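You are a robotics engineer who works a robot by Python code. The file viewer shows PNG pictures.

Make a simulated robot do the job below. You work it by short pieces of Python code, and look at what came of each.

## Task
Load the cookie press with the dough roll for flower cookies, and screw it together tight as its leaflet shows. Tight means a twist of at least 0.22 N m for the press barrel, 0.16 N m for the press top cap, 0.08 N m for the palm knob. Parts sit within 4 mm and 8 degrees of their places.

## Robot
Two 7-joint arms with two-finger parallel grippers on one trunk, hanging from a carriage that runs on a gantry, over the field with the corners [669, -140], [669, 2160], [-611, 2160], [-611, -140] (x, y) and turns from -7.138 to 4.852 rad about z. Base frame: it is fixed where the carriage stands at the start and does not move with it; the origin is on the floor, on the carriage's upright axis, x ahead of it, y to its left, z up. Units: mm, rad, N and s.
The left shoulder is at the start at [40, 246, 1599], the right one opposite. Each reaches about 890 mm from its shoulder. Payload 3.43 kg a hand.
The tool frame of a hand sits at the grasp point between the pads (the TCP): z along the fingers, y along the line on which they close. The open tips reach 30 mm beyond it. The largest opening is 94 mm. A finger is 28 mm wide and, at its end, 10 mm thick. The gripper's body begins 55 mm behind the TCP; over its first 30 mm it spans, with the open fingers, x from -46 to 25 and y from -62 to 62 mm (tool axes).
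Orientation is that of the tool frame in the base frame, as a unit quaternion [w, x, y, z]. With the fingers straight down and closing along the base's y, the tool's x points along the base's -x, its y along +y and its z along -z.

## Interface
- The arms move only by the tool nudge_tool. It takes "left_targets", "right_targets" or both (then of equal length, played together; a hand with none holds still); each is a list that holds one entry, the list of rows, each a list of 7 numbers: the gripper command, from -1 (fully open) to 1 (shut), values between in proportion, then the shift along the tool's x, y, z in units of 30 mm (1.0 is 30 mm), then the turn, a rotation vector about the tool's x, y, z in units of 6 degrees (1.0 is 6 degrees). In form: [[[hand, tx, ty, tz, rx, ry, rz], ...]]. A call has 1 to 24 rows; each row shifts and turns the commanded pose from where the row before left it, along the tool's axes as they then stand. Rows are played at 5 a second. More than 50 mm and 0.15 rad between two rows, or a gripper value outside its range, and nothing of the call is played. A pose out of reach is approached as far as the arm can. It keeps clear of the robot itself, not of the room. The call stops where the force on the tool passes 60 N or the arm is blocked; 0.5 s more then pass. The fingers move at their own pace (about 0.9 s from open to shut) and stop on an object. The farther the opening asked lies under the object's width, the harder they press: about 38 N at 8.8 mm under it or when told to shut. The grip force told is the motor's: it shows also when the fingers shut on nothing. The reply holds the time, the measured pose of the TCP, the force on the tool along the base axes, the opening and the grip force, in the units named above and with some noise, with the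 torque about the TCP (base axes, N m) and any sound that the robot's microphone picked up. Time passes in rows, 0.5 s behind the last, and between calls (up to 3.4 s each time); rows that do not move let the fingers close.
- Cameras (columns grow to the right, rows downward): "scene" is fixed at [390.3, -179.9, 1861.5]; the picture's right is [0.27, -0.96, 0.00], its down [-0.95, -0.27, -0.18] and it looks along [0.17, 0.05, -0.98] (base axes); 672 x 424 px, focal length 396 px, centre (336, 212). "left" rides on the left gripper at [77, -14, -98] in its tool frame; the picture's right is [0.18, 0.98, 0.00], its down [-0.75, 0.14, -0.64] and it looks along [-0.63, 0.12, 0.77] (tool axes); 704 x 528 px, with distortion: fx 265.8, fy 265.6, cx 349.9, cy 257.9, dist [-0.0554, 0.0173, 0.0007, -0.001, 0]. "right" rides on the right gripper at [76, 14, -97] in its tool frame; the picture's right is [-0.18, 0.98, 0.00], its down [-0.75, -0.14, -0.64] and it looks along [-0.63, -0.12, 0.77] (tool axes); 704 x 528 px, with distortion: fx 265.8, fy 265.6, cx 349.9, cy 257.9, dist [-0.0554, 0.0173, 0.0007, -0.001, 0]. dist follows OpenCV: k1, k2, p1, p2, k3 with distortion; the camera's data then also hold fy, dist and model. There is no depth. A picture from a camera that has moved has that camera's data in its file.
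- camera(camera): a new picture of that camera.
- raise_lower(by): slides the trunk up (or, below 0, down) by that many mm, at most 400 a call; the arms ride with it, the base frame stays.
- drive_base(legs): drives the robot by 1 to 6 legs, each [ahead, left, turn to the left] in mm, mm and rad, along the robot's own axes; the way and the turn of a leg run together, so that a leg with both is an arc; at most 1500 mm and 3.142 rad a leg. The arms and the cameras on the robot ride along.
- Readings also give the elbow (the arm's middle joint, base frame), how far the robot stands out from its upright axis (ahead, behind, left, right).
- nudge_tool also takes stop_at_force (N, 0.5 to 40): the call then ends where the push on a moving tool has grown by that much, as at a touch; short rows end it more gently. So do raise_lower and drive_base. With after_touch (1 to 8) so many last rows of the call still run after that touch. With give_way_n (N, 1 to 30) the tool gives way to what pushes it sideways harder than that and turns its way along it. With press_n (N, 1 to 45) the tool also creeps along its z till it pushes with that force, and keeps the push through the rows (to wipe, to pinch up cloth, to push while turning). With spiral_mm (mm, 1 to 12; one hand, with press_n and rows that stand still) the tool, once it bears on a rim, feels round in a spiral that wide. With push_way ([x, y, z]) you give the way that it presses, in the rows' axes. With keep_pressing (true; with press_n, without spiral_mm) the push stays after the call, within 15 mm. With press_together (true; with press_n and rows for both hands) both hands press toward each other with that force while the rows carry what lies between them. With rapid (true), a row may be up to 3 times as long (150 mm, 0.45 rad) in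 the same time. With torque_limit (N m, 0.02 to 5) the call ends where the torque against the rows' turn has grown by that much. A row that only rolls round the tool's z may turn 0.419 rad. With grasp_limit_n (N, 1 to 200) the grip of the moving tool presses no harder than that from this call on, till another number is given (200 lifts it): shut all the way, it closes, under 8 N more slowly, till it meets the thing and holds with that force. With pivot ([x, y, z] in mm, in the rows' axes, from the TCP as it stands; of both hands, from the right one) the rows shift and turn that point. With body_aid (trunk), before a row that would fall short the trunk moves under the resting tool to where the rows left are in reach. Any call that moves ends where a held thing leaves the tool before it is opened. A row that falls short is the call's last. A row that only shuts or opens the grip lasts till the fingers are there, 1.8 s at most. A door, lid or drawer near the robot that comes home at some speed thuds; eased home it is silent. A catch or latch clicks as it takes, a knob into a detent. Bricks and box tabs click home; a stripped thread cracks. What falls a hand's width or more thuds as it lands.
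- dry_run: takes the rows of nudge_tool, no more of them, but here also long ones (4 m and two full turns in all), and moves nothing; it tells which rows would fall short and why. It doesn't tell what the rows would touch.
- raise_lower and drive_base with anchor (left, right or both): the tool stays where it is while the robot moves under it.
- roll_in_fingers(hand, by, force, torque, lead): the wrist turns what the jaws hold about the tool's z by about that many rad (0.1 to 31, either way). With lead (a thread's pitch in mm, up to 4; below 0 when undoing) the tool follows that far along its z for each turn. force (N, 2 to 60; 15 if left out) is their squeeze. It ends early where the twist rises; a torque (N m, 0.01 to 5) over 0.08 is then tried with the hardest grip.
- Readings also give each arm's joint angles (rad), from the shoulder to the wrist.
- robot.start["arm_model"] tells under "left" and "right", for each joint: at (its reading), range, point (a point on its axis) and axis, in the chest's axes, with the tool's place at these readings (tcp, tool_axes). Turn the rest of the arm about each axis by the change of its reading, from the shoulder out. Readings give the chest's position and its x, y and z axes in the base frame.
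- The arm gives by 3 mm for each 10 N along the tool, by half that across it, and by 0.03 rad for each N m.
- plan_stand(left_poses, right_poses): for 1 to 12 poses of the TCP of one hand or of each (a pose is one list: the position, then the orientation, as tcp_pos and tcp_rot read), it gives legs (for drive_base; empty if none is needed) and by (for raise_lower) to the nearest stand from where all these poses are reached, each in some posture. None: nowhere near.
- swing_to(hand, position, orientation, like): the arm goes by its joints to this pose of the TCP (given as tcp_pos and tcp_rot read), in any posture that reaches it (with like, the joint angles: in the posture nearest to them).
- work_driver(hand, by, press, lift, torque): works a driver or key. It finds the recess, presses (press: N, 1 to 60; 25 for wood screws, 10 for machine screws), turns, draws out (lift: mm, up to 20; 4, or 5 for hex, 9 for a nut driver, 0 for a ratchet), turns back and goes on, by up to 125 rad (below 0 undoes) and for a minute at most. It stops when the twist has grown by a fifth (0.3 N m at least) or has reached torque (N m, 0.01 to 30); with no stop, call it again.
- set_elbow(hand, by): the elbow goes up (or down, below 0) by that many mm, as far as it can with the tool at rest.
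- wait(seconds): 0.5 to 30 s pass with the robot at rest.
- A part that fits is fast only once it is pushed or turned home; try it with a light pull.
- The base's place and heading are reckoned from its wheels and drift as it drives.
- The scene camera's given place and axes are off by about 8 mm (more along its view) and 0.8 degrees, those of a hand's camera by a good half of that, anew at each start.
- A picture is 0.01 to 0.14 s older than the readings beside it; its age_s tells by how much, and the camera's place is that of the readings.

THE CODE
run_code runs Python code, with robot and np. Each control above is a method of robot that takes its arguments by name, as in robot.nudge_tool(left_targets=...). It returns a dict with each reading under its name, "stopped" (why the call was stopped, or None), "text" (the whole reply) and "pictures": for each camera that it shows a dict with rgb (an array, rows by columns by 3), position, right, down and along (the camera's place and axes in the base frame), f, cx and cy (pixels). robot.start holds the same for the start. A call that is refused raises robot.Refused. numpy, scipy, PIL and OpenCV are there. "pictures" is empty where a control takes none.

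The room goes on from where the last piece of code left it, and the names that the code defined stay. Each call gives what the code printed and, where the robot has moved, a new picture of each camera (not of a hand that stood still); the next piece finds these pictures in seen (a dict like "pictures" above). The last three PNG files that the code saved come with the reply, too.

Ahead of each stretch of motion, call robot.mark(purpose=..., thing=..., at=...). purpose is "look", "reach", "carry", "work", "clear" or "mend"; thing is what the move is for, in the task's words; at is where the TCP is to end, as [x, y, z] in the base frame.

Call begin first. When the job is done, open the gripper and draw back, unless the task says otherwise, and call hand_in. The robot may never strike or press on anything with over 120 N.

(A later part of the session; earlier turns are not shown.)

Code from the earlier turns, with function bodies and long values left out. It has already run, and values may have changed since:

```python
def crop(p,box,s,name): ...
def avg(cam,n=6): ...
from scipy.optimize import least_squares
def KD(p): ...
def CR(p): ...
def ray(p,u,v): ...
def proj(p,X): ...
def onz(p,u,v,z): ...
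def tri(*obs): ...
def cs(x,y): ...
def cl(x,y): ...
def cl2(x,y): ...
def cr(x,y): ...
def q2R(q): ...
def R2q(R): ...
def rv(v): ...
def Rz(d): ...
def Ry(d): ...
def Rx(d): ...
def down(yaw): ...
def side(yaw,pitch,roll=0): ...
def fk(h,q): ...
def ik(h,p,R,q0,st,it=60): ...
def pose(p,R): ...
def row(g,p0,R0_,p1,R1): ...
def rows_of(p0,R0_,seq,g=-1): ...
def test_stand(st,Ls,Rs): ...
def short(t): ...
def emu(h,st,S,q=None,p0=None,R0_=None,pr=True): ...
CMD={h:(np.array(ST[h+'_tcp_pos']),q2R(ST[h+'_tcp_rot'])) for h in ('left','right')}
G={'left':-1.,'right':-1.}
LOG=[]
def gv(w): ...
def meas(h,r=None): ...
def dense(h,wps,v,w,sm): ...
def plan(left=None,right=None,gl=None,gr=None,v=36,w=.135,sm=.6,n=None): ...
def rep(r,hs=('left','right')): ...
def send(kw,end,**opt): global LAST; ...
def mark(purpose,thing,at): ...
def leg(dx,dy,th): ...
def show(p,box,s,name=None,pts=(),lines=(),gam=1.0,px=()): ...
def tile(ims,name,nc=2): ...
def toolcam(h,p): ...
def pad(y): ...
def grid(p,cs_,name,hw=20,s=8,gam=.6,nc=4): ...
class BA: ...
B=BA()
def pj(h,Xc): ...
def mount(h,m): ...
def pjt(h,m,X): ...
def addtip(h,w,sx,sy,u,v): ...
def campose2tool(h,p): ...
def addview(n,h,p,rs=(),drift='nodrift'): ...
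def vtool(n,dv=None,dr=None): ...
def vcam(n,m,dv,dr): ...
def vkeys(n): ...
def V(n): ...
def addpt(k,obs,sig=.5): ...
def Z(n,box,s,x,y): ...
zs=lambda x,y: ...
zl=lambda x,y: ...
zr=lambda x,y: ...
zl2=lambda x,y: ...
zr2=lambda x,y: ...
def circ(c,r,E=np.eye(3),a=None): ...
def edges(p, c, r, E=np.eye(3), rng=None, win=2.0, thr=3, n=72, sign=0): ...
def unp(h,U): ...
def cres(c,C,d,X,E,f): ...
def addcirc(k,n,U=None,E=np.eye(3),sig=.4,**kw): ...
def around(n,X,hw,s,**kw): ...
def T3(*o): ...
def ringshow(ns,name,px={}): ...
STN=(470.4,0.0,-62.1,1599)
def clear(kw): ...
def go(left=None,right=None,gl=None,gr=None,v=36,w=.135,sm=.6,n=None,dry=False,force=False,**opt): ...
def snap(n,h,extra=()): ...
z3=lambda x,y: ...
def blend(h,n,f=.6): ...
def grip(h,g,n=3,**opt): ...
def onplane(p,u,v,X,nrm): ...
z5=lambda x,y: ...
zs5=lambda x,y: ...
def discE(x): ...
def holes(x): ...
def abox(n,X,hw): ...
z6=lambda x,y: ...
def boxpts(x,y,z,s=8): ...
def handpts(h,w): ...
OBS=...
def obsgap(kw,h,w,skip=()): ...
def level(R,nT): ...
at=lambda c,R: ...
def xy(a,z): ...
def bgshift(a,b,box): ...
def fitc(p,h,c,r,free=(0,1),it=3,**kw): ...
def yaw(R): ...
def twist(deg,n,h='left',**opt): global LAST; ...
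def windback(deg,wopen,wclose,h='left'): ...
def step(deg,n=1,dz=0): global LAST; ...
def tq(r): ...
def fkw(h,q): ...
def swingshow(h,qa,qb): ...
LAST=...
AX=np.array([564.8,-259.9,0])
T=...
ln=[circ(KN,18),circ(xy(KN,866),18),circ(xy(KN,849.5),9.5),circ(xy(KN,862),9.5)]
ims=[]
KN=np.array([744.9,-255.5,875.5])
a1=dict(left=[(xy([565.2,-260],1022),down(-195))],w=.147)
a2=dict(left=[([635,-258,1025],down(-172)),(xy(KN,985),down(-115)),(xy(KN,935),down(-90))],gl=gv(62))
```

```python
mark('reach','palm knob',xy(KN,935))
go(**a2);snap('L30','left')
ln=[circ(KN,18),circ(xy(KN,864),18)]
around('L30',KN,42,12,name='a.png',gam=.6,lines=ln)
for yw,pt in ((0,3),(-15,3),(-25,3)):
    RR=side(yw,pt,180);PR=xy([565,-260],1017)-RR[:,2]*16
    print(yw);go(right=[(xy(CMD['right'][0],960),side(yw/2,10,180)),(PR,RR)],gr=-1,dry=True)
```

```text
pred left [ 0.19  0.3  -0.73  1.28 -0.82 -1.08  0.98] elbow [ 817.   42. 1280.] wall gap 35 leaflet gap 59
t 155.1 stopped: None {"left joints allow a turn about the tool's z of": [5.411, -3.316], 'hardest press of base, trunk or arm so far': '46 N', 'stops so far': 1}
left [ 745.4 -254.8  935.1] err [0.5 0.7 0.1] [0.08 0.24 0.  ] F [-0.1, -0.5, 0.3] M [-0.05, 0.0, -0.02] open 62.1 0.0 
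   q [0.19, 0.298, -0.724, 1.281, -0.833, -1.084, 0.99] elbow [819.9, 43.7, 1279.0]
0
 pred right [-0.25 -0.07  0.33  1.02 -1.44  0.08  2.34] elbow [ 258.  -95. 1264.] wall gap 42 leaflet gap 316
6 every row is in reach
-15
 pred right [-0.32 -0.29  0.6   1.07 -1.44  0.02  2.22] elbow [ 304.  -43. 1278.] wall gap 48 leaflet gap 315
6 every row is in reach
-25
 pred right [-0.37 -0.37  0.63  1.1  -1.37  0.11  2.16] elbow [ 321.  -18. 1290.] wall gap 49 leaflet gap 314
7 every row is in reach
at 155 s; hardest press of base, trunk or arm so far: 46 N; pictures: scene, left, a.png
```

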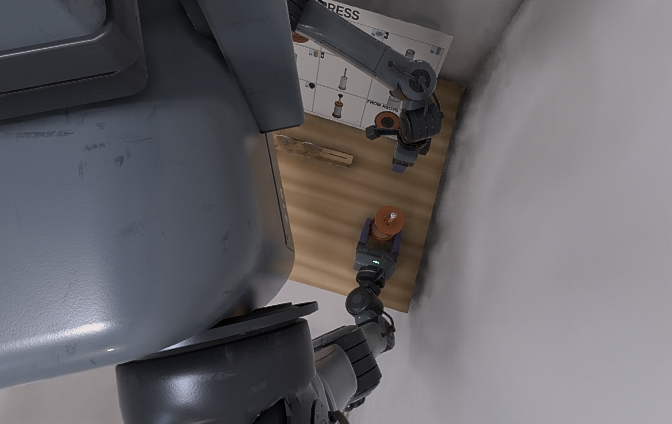

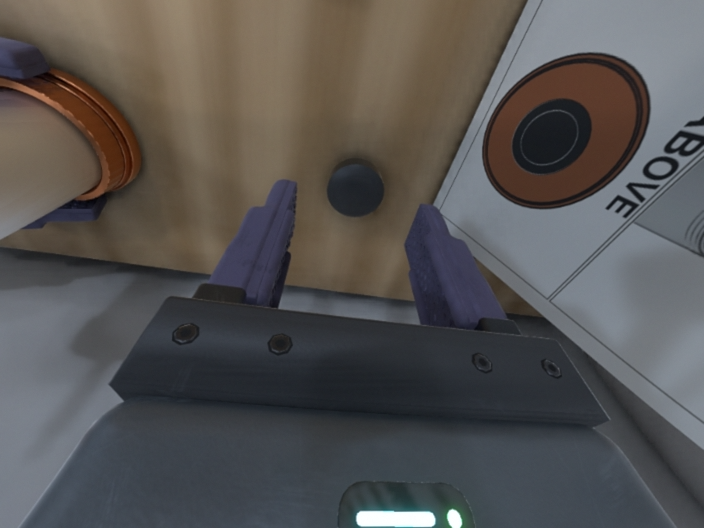

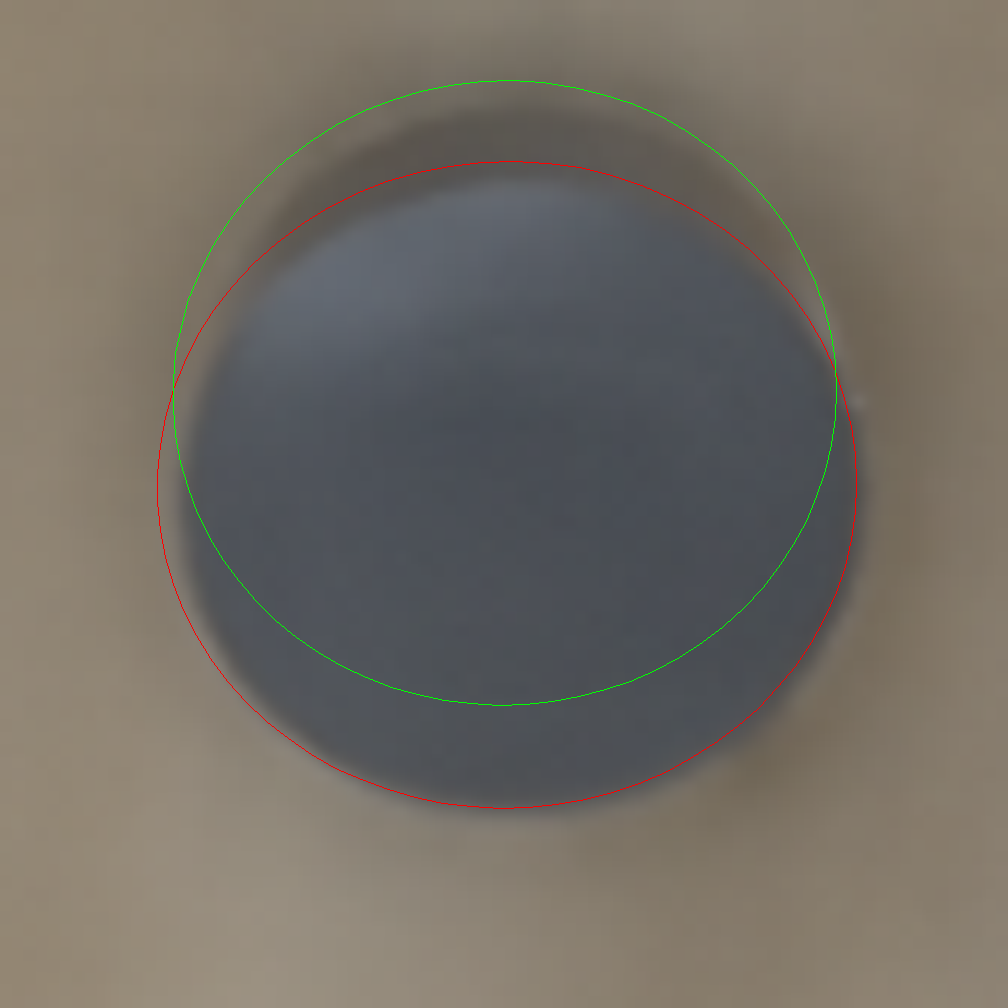

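```python
B.var('knob',[745.5,-256,875.5,17.7])
for it in range(2):
    for n in ('L30','L19','L6','L15','R2','L29'): addcirc('knob',n,win=2.5,rng=[(-40,40),(100,260)])
    B.solve(verbose=False)
B.pr('knob','vL30');KN=B.v['knob'][:3].copy();t,R=vtool('L30');print(t,R.T@(KN-t))
CMD['left']=(t,CMD['left'][1])
snap('R30','right');blend('right','R30',.7)
for pt in (0,3):
  RR=side(0,pt,180);PR=xy([565,-260],1017)-RR[:,2]*16
  for y in (-10,30):
    Ls=[(xy(KN,891),down(-90)),(xy(KN,960),down(-80)),((660,-255,1110),down((y-60)/2)),(xy(AX,1115),down(y)),(xy(AX,1094),down(y))]+[(xy(AX,1093),down(y-30*k)) for k in range(1,16)]
    Rs=[(xy(CMD['right'][0],960),side(0,10,180))]+[(PR,RR)]*(len(Ls)-1)
    print(pt,y,short(robot.dry_run(left_targets=[rows_of(*CMD['left'],Ls,gv(35))],right_targets=[rows_of(*CMD['right'],Rs,gv(12))])['text']))
emu('left',STN,Ls,np.array(LAST['left_joint angles']),*CMD['left']);
```

```text
knob [ 745.64 -256.22  874.35   17.83] +- [0.27 0.25 0.39 0.05]
vL30 [-0.26  0.36 -0.15  0.01  0.   -0.  ] +- [0.29 0.31 0.47 0.08 0.08 0.08]
[ 744.96 -254.77  935.03] [-1.61  0.99 60.67]
blend [-0.61  0.29  1.35] [ 0.31 -0.12 -0.45]
0 -10 left hand would fall short: row 16, 17, 18, 19, 20 (row 16: the arm would meet the robot's body; short by 0.0 mm and 0.244 rad)
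0 30 left hand would fall short: row 17, 18, 19, 20 (row 17: the arm would meet the robot's body; short by 0.0 mm and 0.07 rad)
3 -10 left hand would fall short: row 16, 17, 18, 19, 20 (row 16: the arm would meet the robot's body; short by 0.0 mm and 0.244 rad)
3 30 left hand would fall short: row 17, 18, 19, 20 (row 17: the arm would meet the robot's body; short by 0.0 mm and 0.07 rad)
  l [ 745.64 -256.22  891.  ] [ 0.25  0.27 -0.84  1.09 -0.66 -0.95  0.89] 0.0 [ 814.   22. 1281.]
  l [ 745.64 -256.22  960.  ] [ 0.13  0.27 -0.6   1.37 -0.89 -1.19  1.13] 0.0 [ 803.   54. 1274.]
  l [ 660. -255. 1110.] [-0.19 -0.09 -0.36  1.9  -0.7  -1.8   1.85] 0.0 [ 655.   91. 1263.]
  l [ 564.8 -259.9 1115. ] [-0.1  -0.02 -0.75  1.84 -0.37 -1.79  2.71] 0.0 [ 678.   77. 1260.]
  l [ 564.8 -259.9 1094. ] [-0.09  0.   -0.76  1.79 -0.37 -1.73  2.73] 0.0 [ 685.   77. 1259.]
  l [ 564.8 -259.9 1093. ] [-0.1  -0.04 -0.69  1.77 -0.58 -1.74  2.34] 0.0 [ 673.   75. 1260.]
  l [ 564.8 -259.9 1093. ] [-0.11 -0.08 -0.62  1.75 -0.8  -1.76  1.96] 0.0 [ 660.   70. 1262.]
  l [ 564.8 -259.9 1093. ] [-0.12 -0.14 -0.55  1.72 -1.   -1.78  1.57] 0.0 [ 645.   63. 1265.]
  l [ 564.8 -259.9 1093. ] [-0.13 -0.2  -0.48  1.69 -1.2  -1.82  1.17] 0.0 [ 629.   54. 1269.]
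  l [ 564.8 -259.9 1093. ] [-0.13 -0.26 -0.41  1.65 -1.38 -1.87  0.75] 0.0 [ 613.   46. 1274.]
  l [ 564.8 -259.9 1093. ] [-0.13 -0.29 -0.38  1.64 -1.44 -1.89  0.25] 0.0 [ 605.   42. 1276.]
  l [ 564.8 -259.9 1093. ] [-0.13 -0.29 -0.38  1.64 -1.44 -1.89 -0.27] 0.0 [ 605.   42. 1276.]
  l [ 564.8 -259.9 1093. ] [-0.13 -0.29 -0.38  1.64 -1.44 -1.89 -0.79] 0.0 [ 605.   42. 1276.]
  l [ 564.8 -259.9 1093. ] [-0.13 -0.29 -0.38  1.64 -1.44 -1.89 -1.32] 0.0 [ 605.   42. 1276.]
  l [ 564.8 -259.9 1093. ] [-0.13 -0.29 -0.38  1.64 -1.44 -1.89 -1.84] 0.0 [ 605.   42. 1276.]
  l [ 564.8 -259.9 1093. ] [-0.13 -0.29 -0.38  1.64 -1.44 -1.89 -2.36] 0.0 [ 605.   42. 1276.]
  l [ 564.8 -259.9 1093. ] [-0.13 -0.29 -0.38  1.64 -1.44 -1.89 -2.89] 0.0 [ 605.   42. 1276.]
  l [ 564.8 -259.9 1093. ] [-0.14 -0.37 -0.3   1.59 -1.44 -1.98 -2.97] 0.51 [ 584.   32. 1285.]
  l [ 564.8 -259.9 1093. ] [-0.13 -0.37 -0.24  1.53 -1.44 -1.98 -2.97] 1.07 [ 587.   28. 1285.]
  l [ 564.8 -259.9 1093. ] [-0.1  -0.37 -0.18  1.43 -1.44 -1.98 -2.97] 1.62 [ 593.   20. 1284.]
at 155 s; hardest press of base, trunk or arm so far: 46 N; pictures: scene
```

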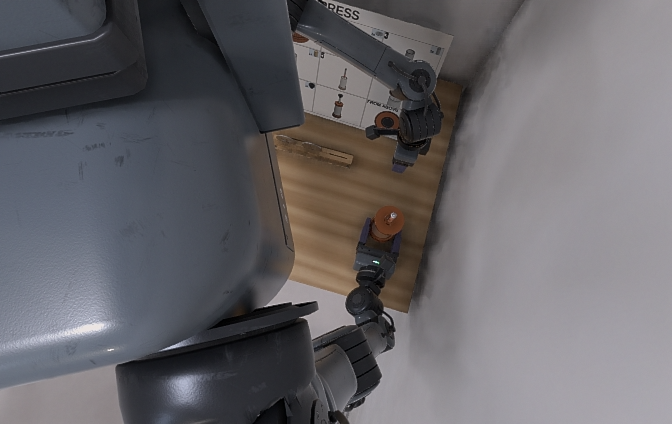

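```python
RR=side(0,2,180);PR=xy([565,-260],1017)-RR[:,2]*16
mark('reach','palm knob and plunger rod',xy(KN,891))
grip('right',-1,n=1)
go(left=[(xy(KN,891),down(-90))],right=[(xy(CMD['right'][0],960),side(0,10,180)),(PR,RR)],gl=gv(48),v=22)
snap('L31','left');snap('R31','right')
X,U,e=fitc(V('L31'),'left',KN,17.83,win=2.5,rng=[(-40,40),(100,260)]);t,R=vtool('L31');print('knob in tool',R.T@(X[:3]-t),e)
RD=np.array([565,-260,0.]);ln=[circ(xy(RD,1058),3),circ(xy(RD,1047.5),6),circ(xy(RD,996),12.5),circ(xy(RD,996),6.5),circ(xy(RD,988),32.7)]
around('R31',xy(RD,1020),110,5,name='a.png',gam=.7,lines=ln);print(vtool('R31')[0])
```

```text
t 156.0 stopped: None {'left_mean force': [0.19, 0.13, -0.08], 'right_mean force': [-0.04, -0.2, -1.1], "right joints allow a turn about the tool's z of": [0.698, -6.283], 'hardest press of base, trunk or arm so far': '46 N', 'stops so far': 1}
right [ 544.2 -259.4  878.8] err [-0.87  0.64  1.05] [ 0.04  0.02 -0.06] F [0.0, 0.1, -0.3] M [-0.04, -0.03, 0.0] open 93.9 0.1 
   q [0.108, 0.072, -0.201, 0.258, -1.009, 0.473, 2.229] elbow [283.9, -215.8, 1265.2]
 pred left [ 0.25  0.27 -0.84  1.09 -0.66 -0.95  0.89] elbow [ 814.   22. 1281.] wall gap 69 leaflet gap 38
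 pred right [-0.24 -0.06  0.3   0.99 -1.44  0.12  2.33] elbow [ 256. -100. 1263.] wall gap 40 leaflet gap 316
t 158.3 stopped: None {"left joints allow a turn about the tool's z of": [5.236, -2.793], "right joints allow a turn about the tool's z of": [0.698, -6.283], 'hardest press of base, trunk or arm so far': '46 N', 'stops so far': 1}
left [ 746.1 -255.1  892.3] err [0.46 1.12 1.3 ] [0.16 0.16 0.49] F [-0.1, 0.2, 0.1] M [-0.01, 0.0, 0.02] open 47.7 0.1 
   q [0.241, 0.269, -0.831, 1.096, -0.661, -0.958, 0.89] elbow [811.7, 23.7, 1275.1]
right [ 549.  -260.3 1016.6] err [-0.01 -0.3  -0.96] [ 0.08  0.11 -0.24] F [-0.9, -0.5, 1.4] M [-0.01, 0.02, 0.0] open 93.9 0.0 
   q [-0.274, 0.061, 0.061, 1.066, -1.265, 0.333, 2.443] elbow [222.4, -105.0, 1263.5]
knob in tool [-1.06  0.62 16.99] 0.3074237496723348
[ 549.94 -260.5  1017.19]
at 158 s; hardest press of base, trunk or arm so far: 46 N; pictures: scene, right, left, a.png
```

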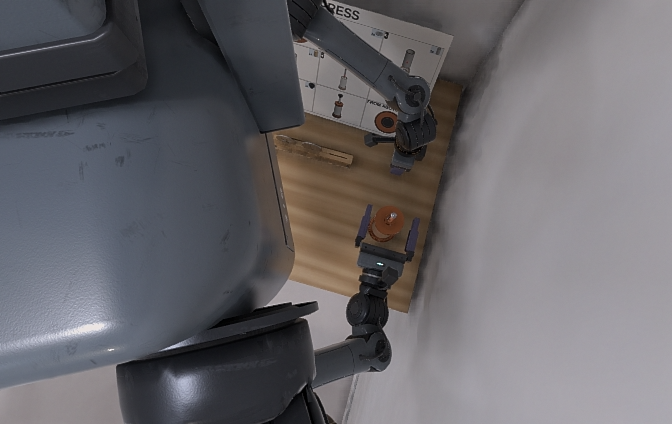

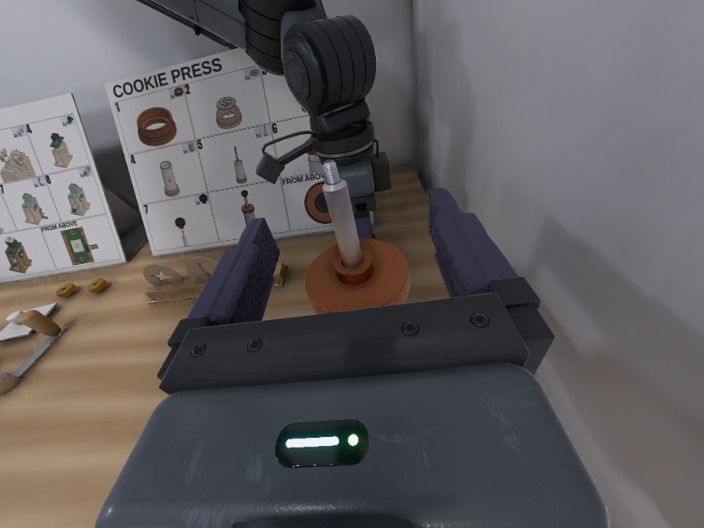

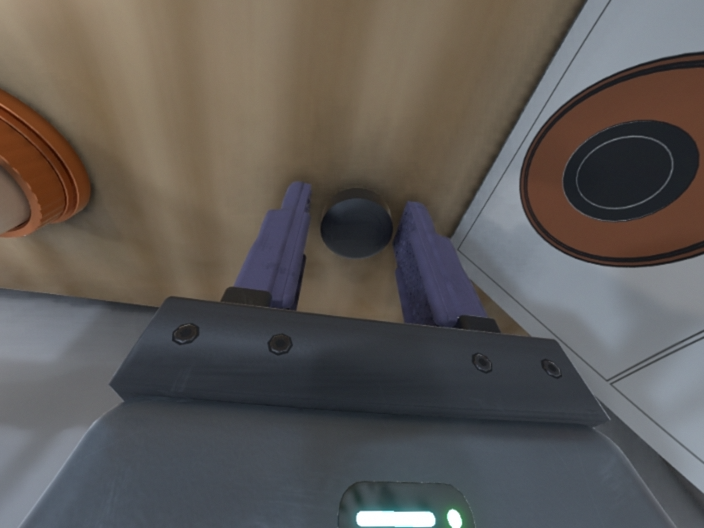

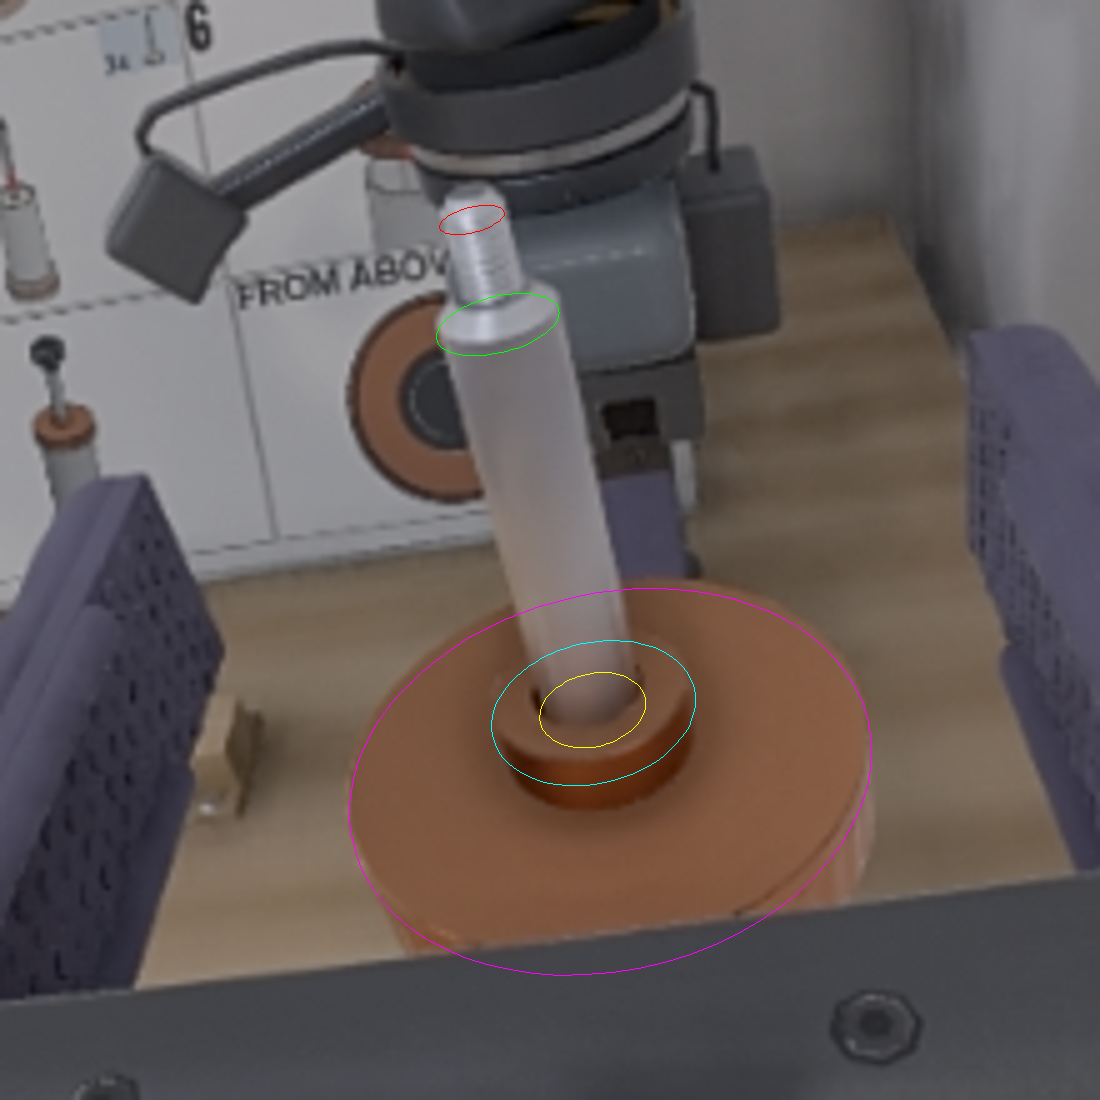

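```python
pl,Rl=CMD['left'];pr,Rr=CMD['right'];dl=np.array([-.8,.5,0]);dr=np.array([2,0,0.])
kw={'left_targets':[[[gv(44)]+list(dl/30)+[0,0,0]]+[[gv(w),0,0,0,0,0,0] for w in (40,36,28,28,28)]],'right_targets':[[[gv(60)]+list(dr/30)+[0,0,0]]+[[gv(w),0,0,0,0,0,0] for w in (30,16,0,0,0)]]}
send(kw,{'left':((pl+Rl@dl,Rl),gv(28)),'right':((pr+Rr@dr,Rr),1.)})
snap('L32','left');X,U,e=fitc(V('L32'),'left',KN,17.83,win=2.5,rng=[(-40,40),(120,240)]);t,R=vtool('L32');kT=R.T@(X[:3]-t);print('knob in tool',kT,e)
assert LAST['left_grasp_force']>15 and LAST['left_opening']>30
AX=np.array([565,-260.,0]);Rk=down(20)
mark('carry','palm knob',xy(AX,1108))
go(left=[(xy(KN,960),down(-80)),((670,-257,1112),down(-15)),(xy(AX,1120),Rk),(xy(AX,1108),Rk)],v=32,sm=.45)
snap('L33','left');snap('R33','right')
t,R=vtool('L33');sb=t+R@[kT[0],0,41.7];print(t,sb,vtool('R33')[0])
ln=[circ(xy(RD,1059.5),3),circ(xy(RD,1048),6),circ(sb,8),circ(sb+[0,0,14.5],17.8)]
around('R33',xy(RD,1062),70,8,name='a.png',gam=.6,lines=ln)
around('L33',xy(RD,1030),80,7,name='b.png',gam=.6,lines=[circ(xy(RD,988.5),32.7),circ(xy(RD,998),12.5),circ(sb+[0,0,24.8],17.83)])
```

```text
t 160.7 stopped: None {'left_mean force': [0.17, 0.03, 0.14], 'right_mean force': [0.21, 0.17, 0.21], "left joints allow a turn about the tool's z of": [5.236, -2.793], "right joints allow a turn about the tool's z of": [0.698, -6.283], 'hardest press of base, trunk or arm so far': '46 N', 'stops so far': 1}
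left [ 746.3 -255.6  889.8] err [ 0.16  1.42 -1.2 ] [0.16 0.16 0.49] F [0.8, -0.5, 0.2] M [0.0, 0.01, 0.01] open 34.7 23.3 
   q [0.243, 0.269, -0.829, 1.093, -0.661, -0.956, 0.888] elbow [815.3, 23.8, 1278.7]
right [ 548.4 -259.9 1019.4] err [-0.68  0.1  -0.16] [-0.   -0.22 -0.16] F [0.5, -0.2, 0.9] M [0.02, -0.02, -0.06] open 10.8 37.9 
   q [-0.281, 0.059, 0.066, 1.082, -1.267, 0.326, 2.452] elbow [223.0, -101.5, 1267.8]
knob in tool [-0.08 -0.04 16.68] 0.3933216856022807
 pred left [-0.1  -0.02 -0.72  1.82 -0.44 -1.78  2.58] elbow [ 676.   77. 1260.] wall gap 56 leaflet gap 43
t 164.8 stopped: None {"left joints allow a turn about the tool's z of": [1.396, -1.396], 'hardest press of base, trunk or arm so far': '46 N', 'stops so far': 1}
left [ 564.7 -258.6 1108.5] err [-0.3  1.4  0.5] [0.09 0.13 0.15] F [-0.1, -0.9, -0.3] M [0.0, 0.04, 0.03] open 34.7 23.3 
   q [-0.101, -0.014, -0.74, 1.829, -0.377, -1.778, 2.539] elbow [678.4, 81.2, 1260.8]
[ 565.65 -260.08 1108.56] [ 565.6  -260.04 1066.86] [ 549.58 -260.73 1019.63]
at 165 s; hardest press of base, trunk or arm so far: 46 N; pictures: scene, right, left, a.png, b.png
```

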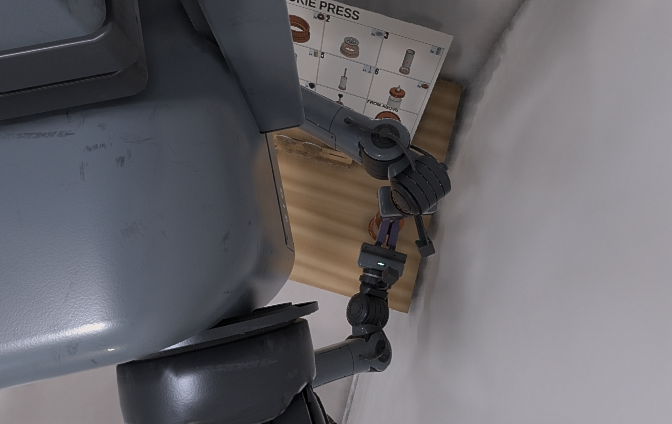

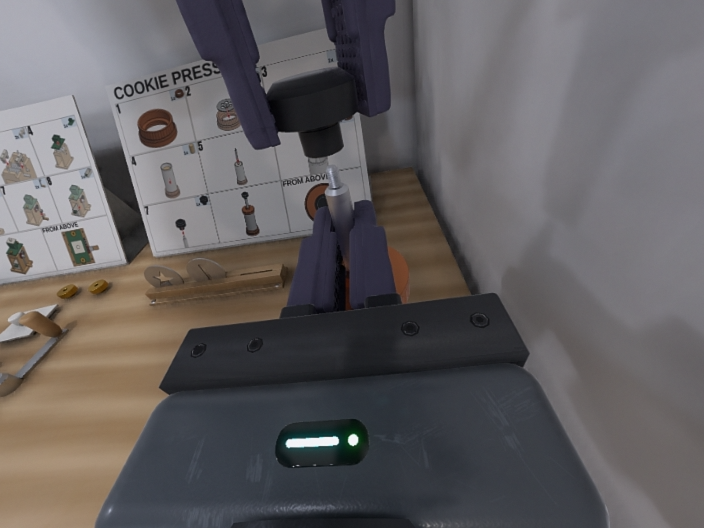

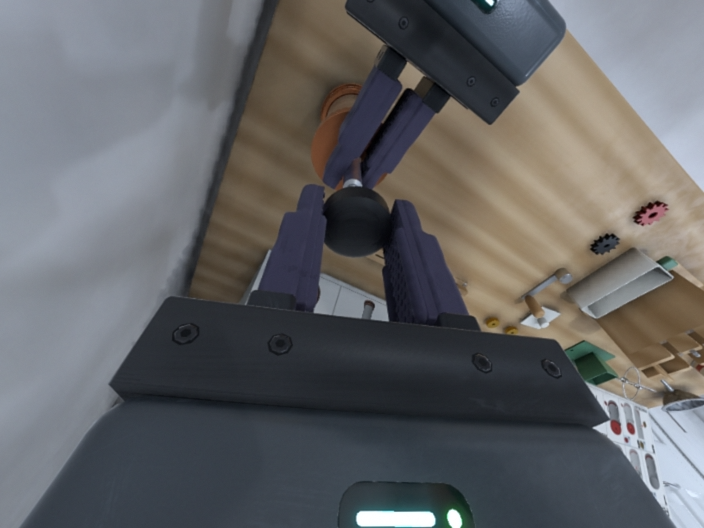

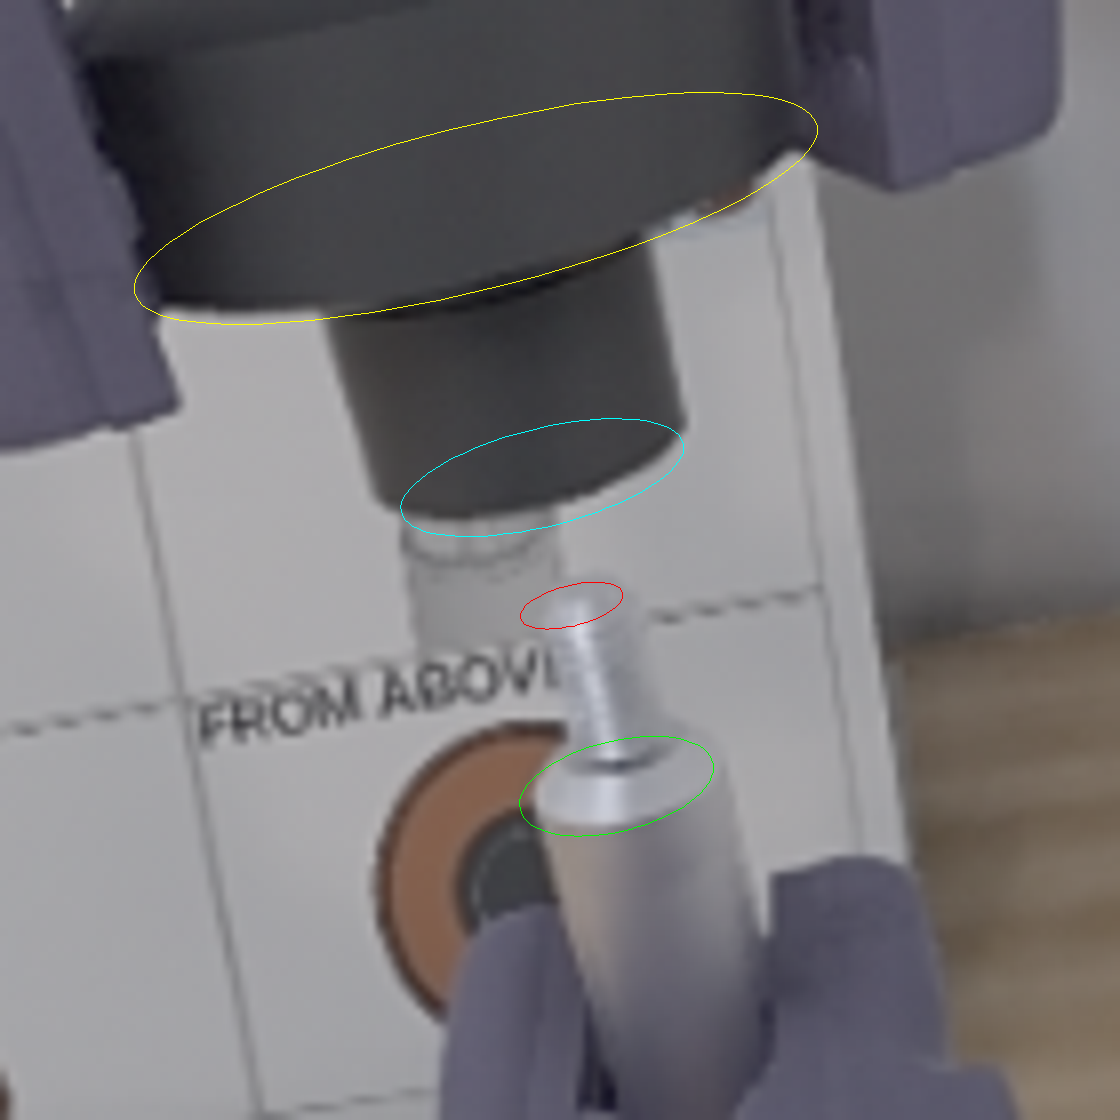

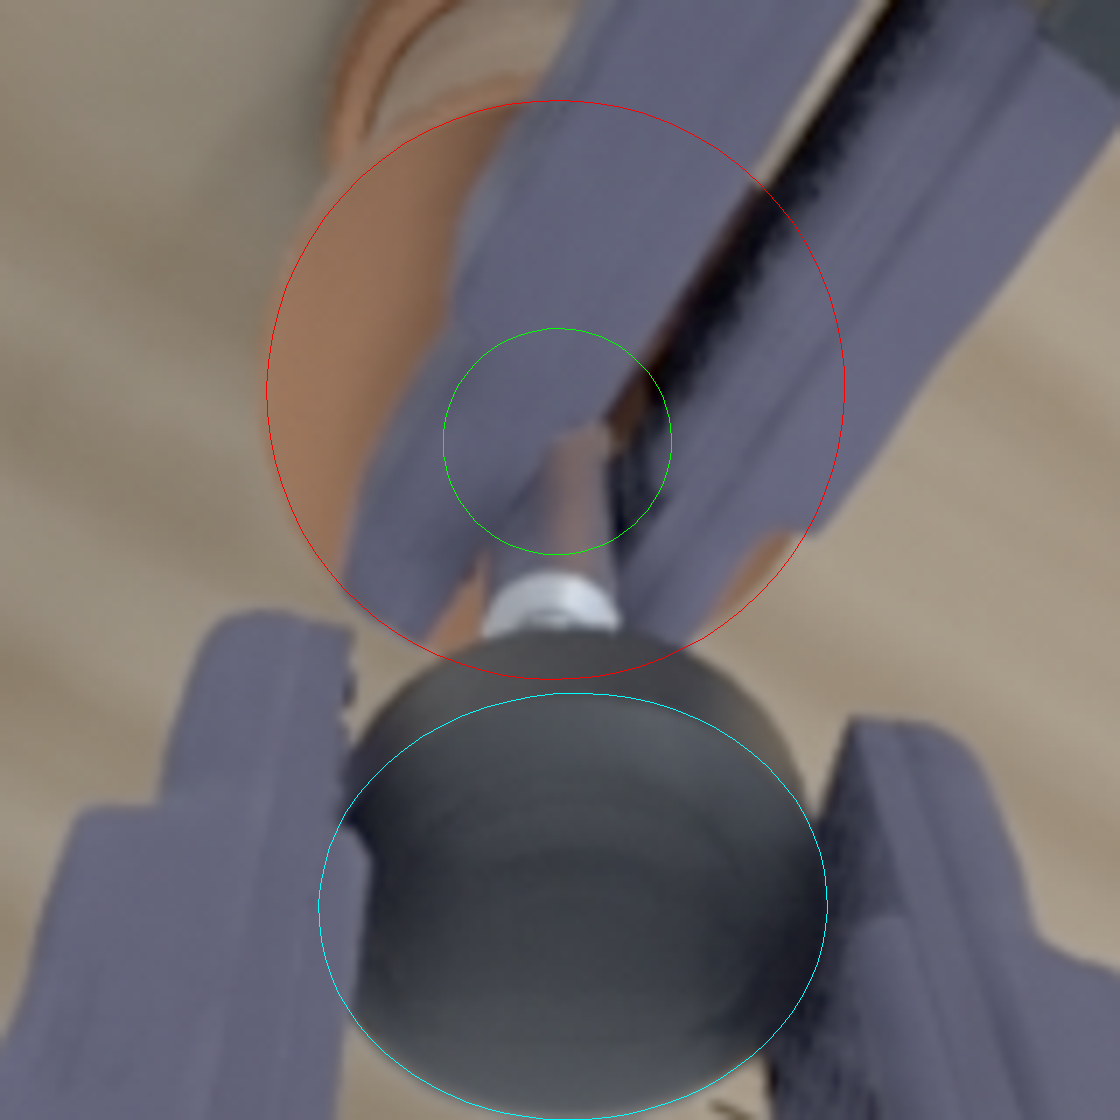

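```python
br=abox('R33',xy(RD,1062),70);bl=abox('L33',xy(RD,1030),80)
pR=V('R33');pLv=V('L33')
o_,d_=ray(pR,*Z('R33',br,8,533,460)[1:]);e_=(sb-o_)-d_*((sb-o_)@d_);print('cam shift',e_);pR['position']=pR['position']+e_
UL=np.array([Z('L33',bl,7,x,y)[1:] for x,y in ((483,628),(497,597),(523,578),(553,572),(585,579),(608,598),(621,625))])
dL=unp('left',UL);uR=np.array(Z('R33',br,8,629,773)[1:])
s=least_squares(lambda X:np.r_[cres(pLv['position'],CR(pLv),dL,np.r_[X,6.05],np.eye(3),265.8),proj(pR,X)[0]-uR],[565,-260,1048.]);print(s.x,s.fun,s.x-sb)
```

```text
cam shift [-0.23 -0.3  -0.82]
[ 565.06 -261.34 1047.61] [ 0.25  0.17  0.05 -0.02  0.02 -0.04  0.09  0.31 -0.01] [ -0.54  -1.3  -19.25]
at 165 s; hardest press of base, trunk or arm so far: 46 N; pictures: none, as the robot has not moved
```

```python
p0=CMD['left'][0]+[-.5,-1.25,0]
mark('carry','palm knob',xy(p0,1096))
go(left=[(p0-[0,0,3],Rk),(p0-[0,0,15],Rk)],v=1.3,sm=0,stop_at_force=3)
print(LAST['right_ft_force'])
def rview(name='a.png',extra=()):
    q=dict(pR);q['rgb']=avg('right')['rgb'];show(q,(br[0],br[1],br[0]+140,br[1]+140),7,name,gam=.6,lines=[circ(s.x,6.05)]+[circ(s.x+[0,0,k],8.4,a=np.linspace(2,4.3,20)) for k in (2.5,5,7.5,10)]);return q
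rview();
```

```text
pred left [-0.09  0.   -0.76  1.78 -0.37 -1.73  2.56] elbow [ 685.   75. 1260.] wall gap 54 leaflet gap 218
t 168.3 stopped: stopped in row 14 (left hand): the force on the tool changed by as much as was asked; the commanded pose now lies on the row's line, as far along as the tool got {"left joints allow a turn about the tool's z of": [1.745, -1.571], 'hardest press of base, trunk or arm so far': '46 N', 'stops so far': 1, 'stopped in row 14 (left hand)': "the force on the tool changed by as much as was asked; the commanded pose now lies on the row's line, as far along as the tool got"}
left [ 566.3 -261.3 1094.1] err [0. 0. 0.] [0. 0. 0.] F [-0.2, 0.6, -0.4] M [-0.05, -0.02, 0.01] open 34.7 23.7 
   q [-0.089, -0.002, -0.752, 1.789, -0.368, -1.737, 2.548] elbow [683.6, 77.9, 1259.8]
[0.5, 0.3, 0.9]
at 168 s; hardest press of base, trunk or arm so far: 46 N; pictures: scene, left, a.png
```

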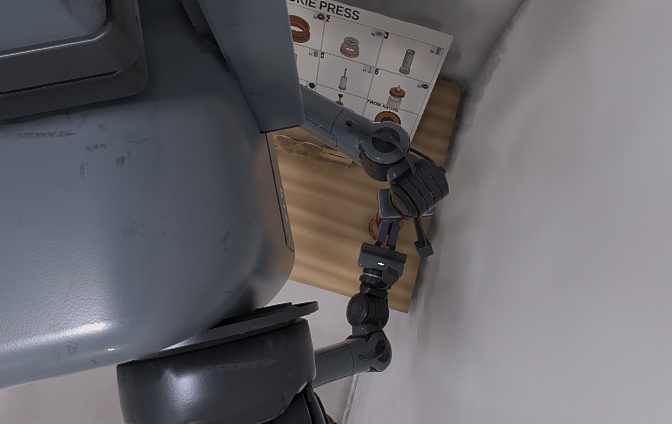

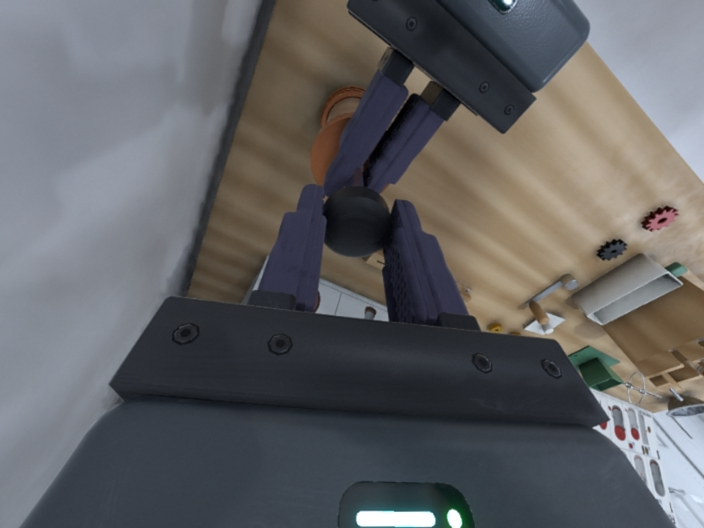

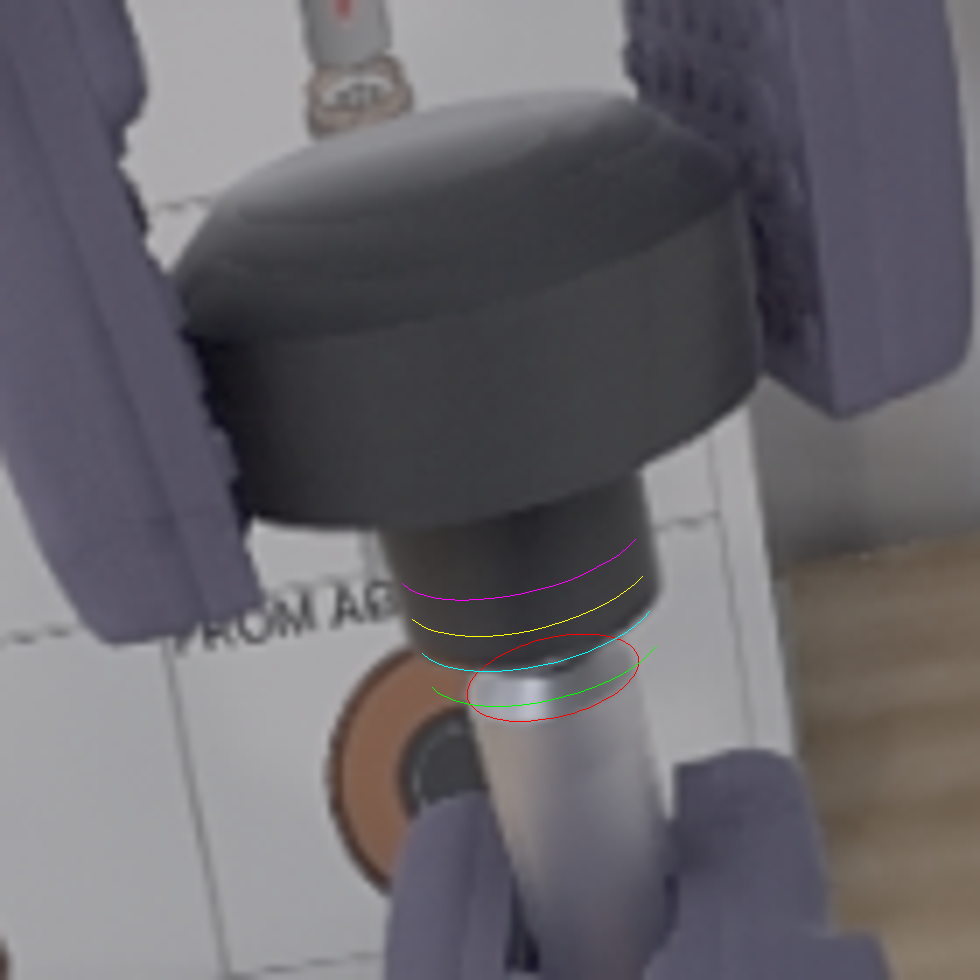

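```python
mark('work','palm knob',xy(p0,1091))
kw={'left_targets':[[[G['left'],0,0,0,0,0,325/22/6]]*22]};t=robot.dry_run(**kw)['text'];print(t);assert clear(kw) and 'short' not in t
twist(325,22,press_n=3,torque_limit=0.1);rview();
```

```text
every row is in reach
 pred left [-0.13 -0.29 -0.37  1.64 -1.44 -1.89 -2.46] elbow [ 604.   41. 1277.] wall gap 16 leaflet gap 224
t 171.6 stopped: None {'left hand out of reach, approached as far as the arm can': "row 12 (row 12: the arm would meet the robot's body; short by 0.0 mm and 0.157 rad)", "left joints allow a turn about the tool's z of": [0.0, -4.538], 'hardest press of base, trunk or arm so far': '46 N', 'stops so far': 1}
left [ 564.8 -260.6 1092.9] err [0. 0. 0.] [0. 0. 0.] F [-0.3, -0.9, 0.8] M [0.01, -0.01, 0.02] open 34.7 22.6 
   q [-0.119, -0.12, -0.574, 1.731, -0.918, -1.778, -0.026] elbow [649.5, 66.8, 1260.3]
right [ 548.2 -259.9 1019.4] err [-0.88  0.1  -0.16] [-0.   -0.3  -0.16] F [-0.4, 0.0, 0.3] M [-0.04, -0.02, 0.0] open 10.8 37.7 
   q [-0.281, 0.058, 0.066, 1.086, -1.265, 0.326, 2.452] elbow [225.6, -102.9, 1267.1]
yaw 19.9 -> -148.0 tool z [ -0.03   0.11 -57.3 ]
at 172 s; hardest press of base, trunk or arm so far: 46 N; pictures: scene, left, a.png
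```

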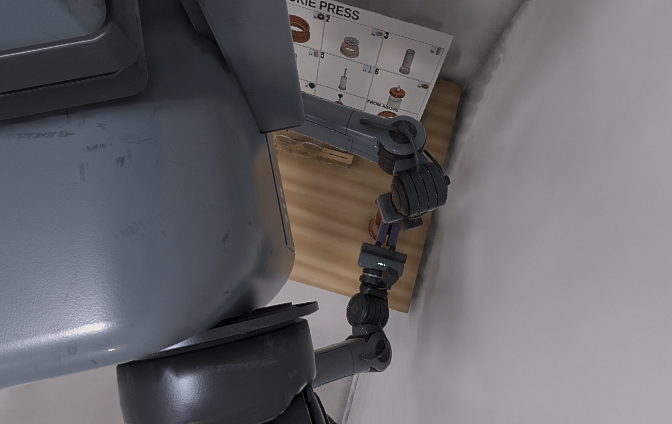

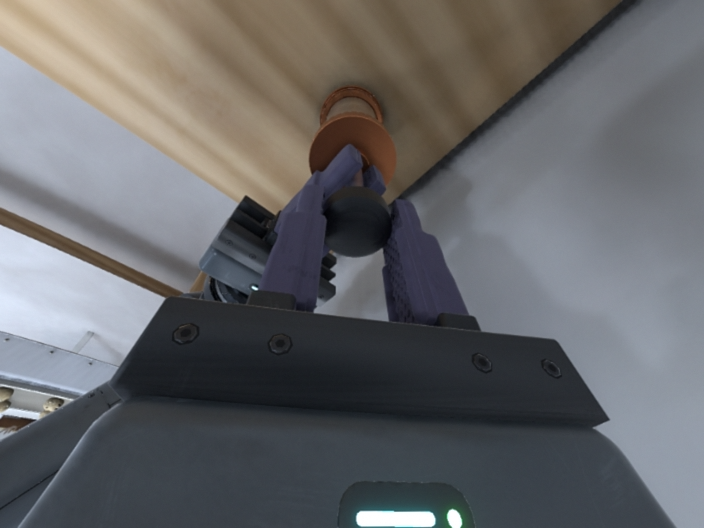

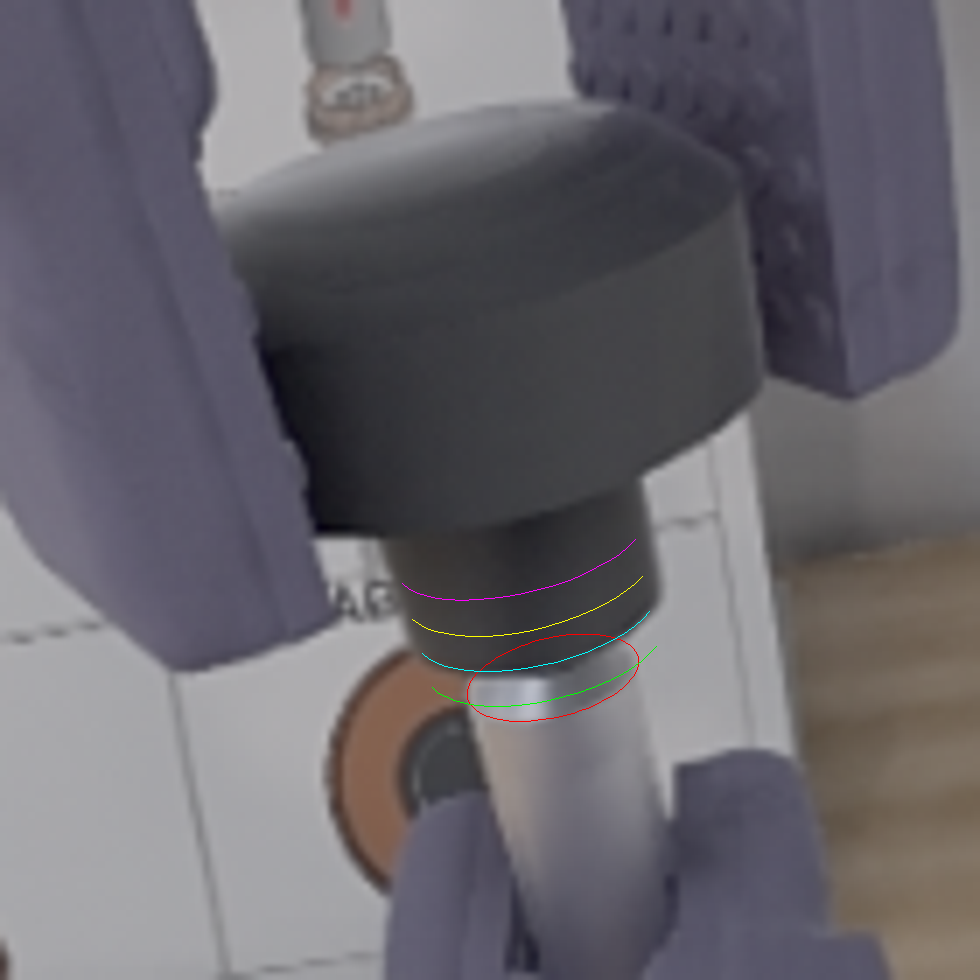

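```python
for deg in (120,160,180):
    n=int(deg/10);kw={'left_targets':[[[G['left'],0,0,1.4*10/360/30,0,0,10/6]]*n]};print(deg,short(robot.dry_run(**kw)['text']));clear(kw)
for back in (200,230,260):
    kw={'left_targets':[[[gv(44),0,0,0,0,0,-back/6/6]]*6+[[gv(34),0,0,0.003,0,0,25/6]]*18]};print(back,short(robot.dry_run(**kw)['text']))
```

```text
120 every row is in reach
 pred left [-0.13 -0.29 -0.38  1.63 -1.44 -1.89 -1.81] elbow [ 606.   41. 1276.] wall gap 18 leaflet gap 255
160 every row is in reach
 pred left [-0.13 -0.29 -0.38  1.63 -1.44 -1.89 -2.5 ] elbow [ 606.   41. 1276.] wall gap 16 leaflet gap 255
180 every row is in reach
 pred left [-0.13 -0.29 -0.38  1.63 -1.44 -1.89 -2.85] elbow [ 606.   41. 1276.] wall gap 16 leaflet gap 255
200 left hand would fall short: row 22, 23, 24 (row 22: the arm would meet the robot's body; short by 0.0 mm and 0.384 rad)
230 left hand would fall short: row 23, 24 (row 23: the arm would meet the robot's body; short by 0.0 mm and 0.279 rad)
260 left hand would fall short: row 24 (row 24: the arm would meet the robot's body; short by 0.0 mm and 0.192 rad)
at 172 s; hardest press of base, trunk or arm so far: 46 N; pictures: scene
```

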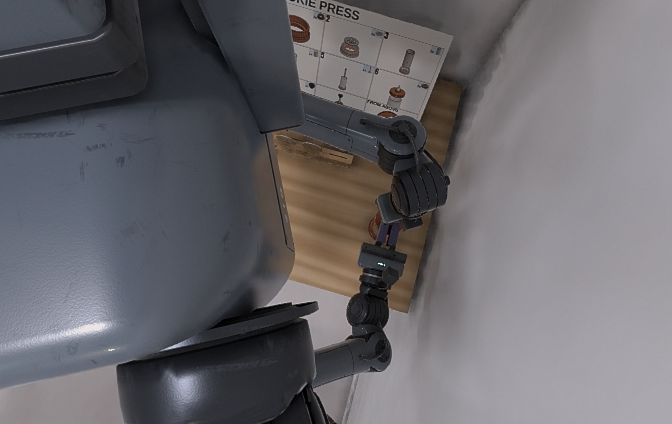

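```python
def twist2(deg,n,lead=1.4,**opt):
    global LAST
    y0=yaw(meas('left')[1]);kw={'left_targets':[[[float(G['left']),0,0,lead*deg/n/360/30,0,0,deg/n/6]]*n]}
    t=robot.dry_run(**kw)['text'];assert clear(kw) and 'short' not in t,t
    r=robot.nudge_tool(**kw,**opt);LAST=r;LOG.append(r)
    CMD['left']=meas('left');rep(r);print('yaw',round(y0,1),'->',round(yaw(CMD['left'][1]),1));return r
twist2(165,14,torque_limit=0.1);rview();
```

```text
pred left [-0.13 -0.29 -0.38  1.63 -1.44 -1.89 -2.59] elbow [ 606.   41. 1276.] wall gap 16 leaflet gap 256
t 175.9 stopped: None {"left joints allow a turn about the tool's z of": [0.0, -6.283], 'hardest press of base, trunk or arm so far': '46 N', 'stops so far': 1}
left [ 564.9 -260.2 1092.4] err [0. 0. 0.] [0. 0. 0.] F [1.1, -0.9, 0.2] M [0.0, -0.04, 0.05] open 34.7 23.9 
   q [-0.122, -0.171, -0.51, 1.7, -1.114, -1.803, -2.782] elbow [635.5, 59.0, 1266.6]
right [ 548.  -259.9 1019.4] err [-1.08  0.1  -0.16] [-0.   -0.22 -0.16] F [-0.9, 0.3, 0.9] M [-0.02, -0.03, -0.02] open 10.8 38.1 
   q [-0.279, 0.059, 0.065, 1.079, -1.267, 0.33, 2.45] elbow [223.2, -104.5, 1263.2]
yaw -148.0 -> 46.8
at 176 s; hardest press of base, trunk or arm so far: 46 N; pictures: scene, left, a.png
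```

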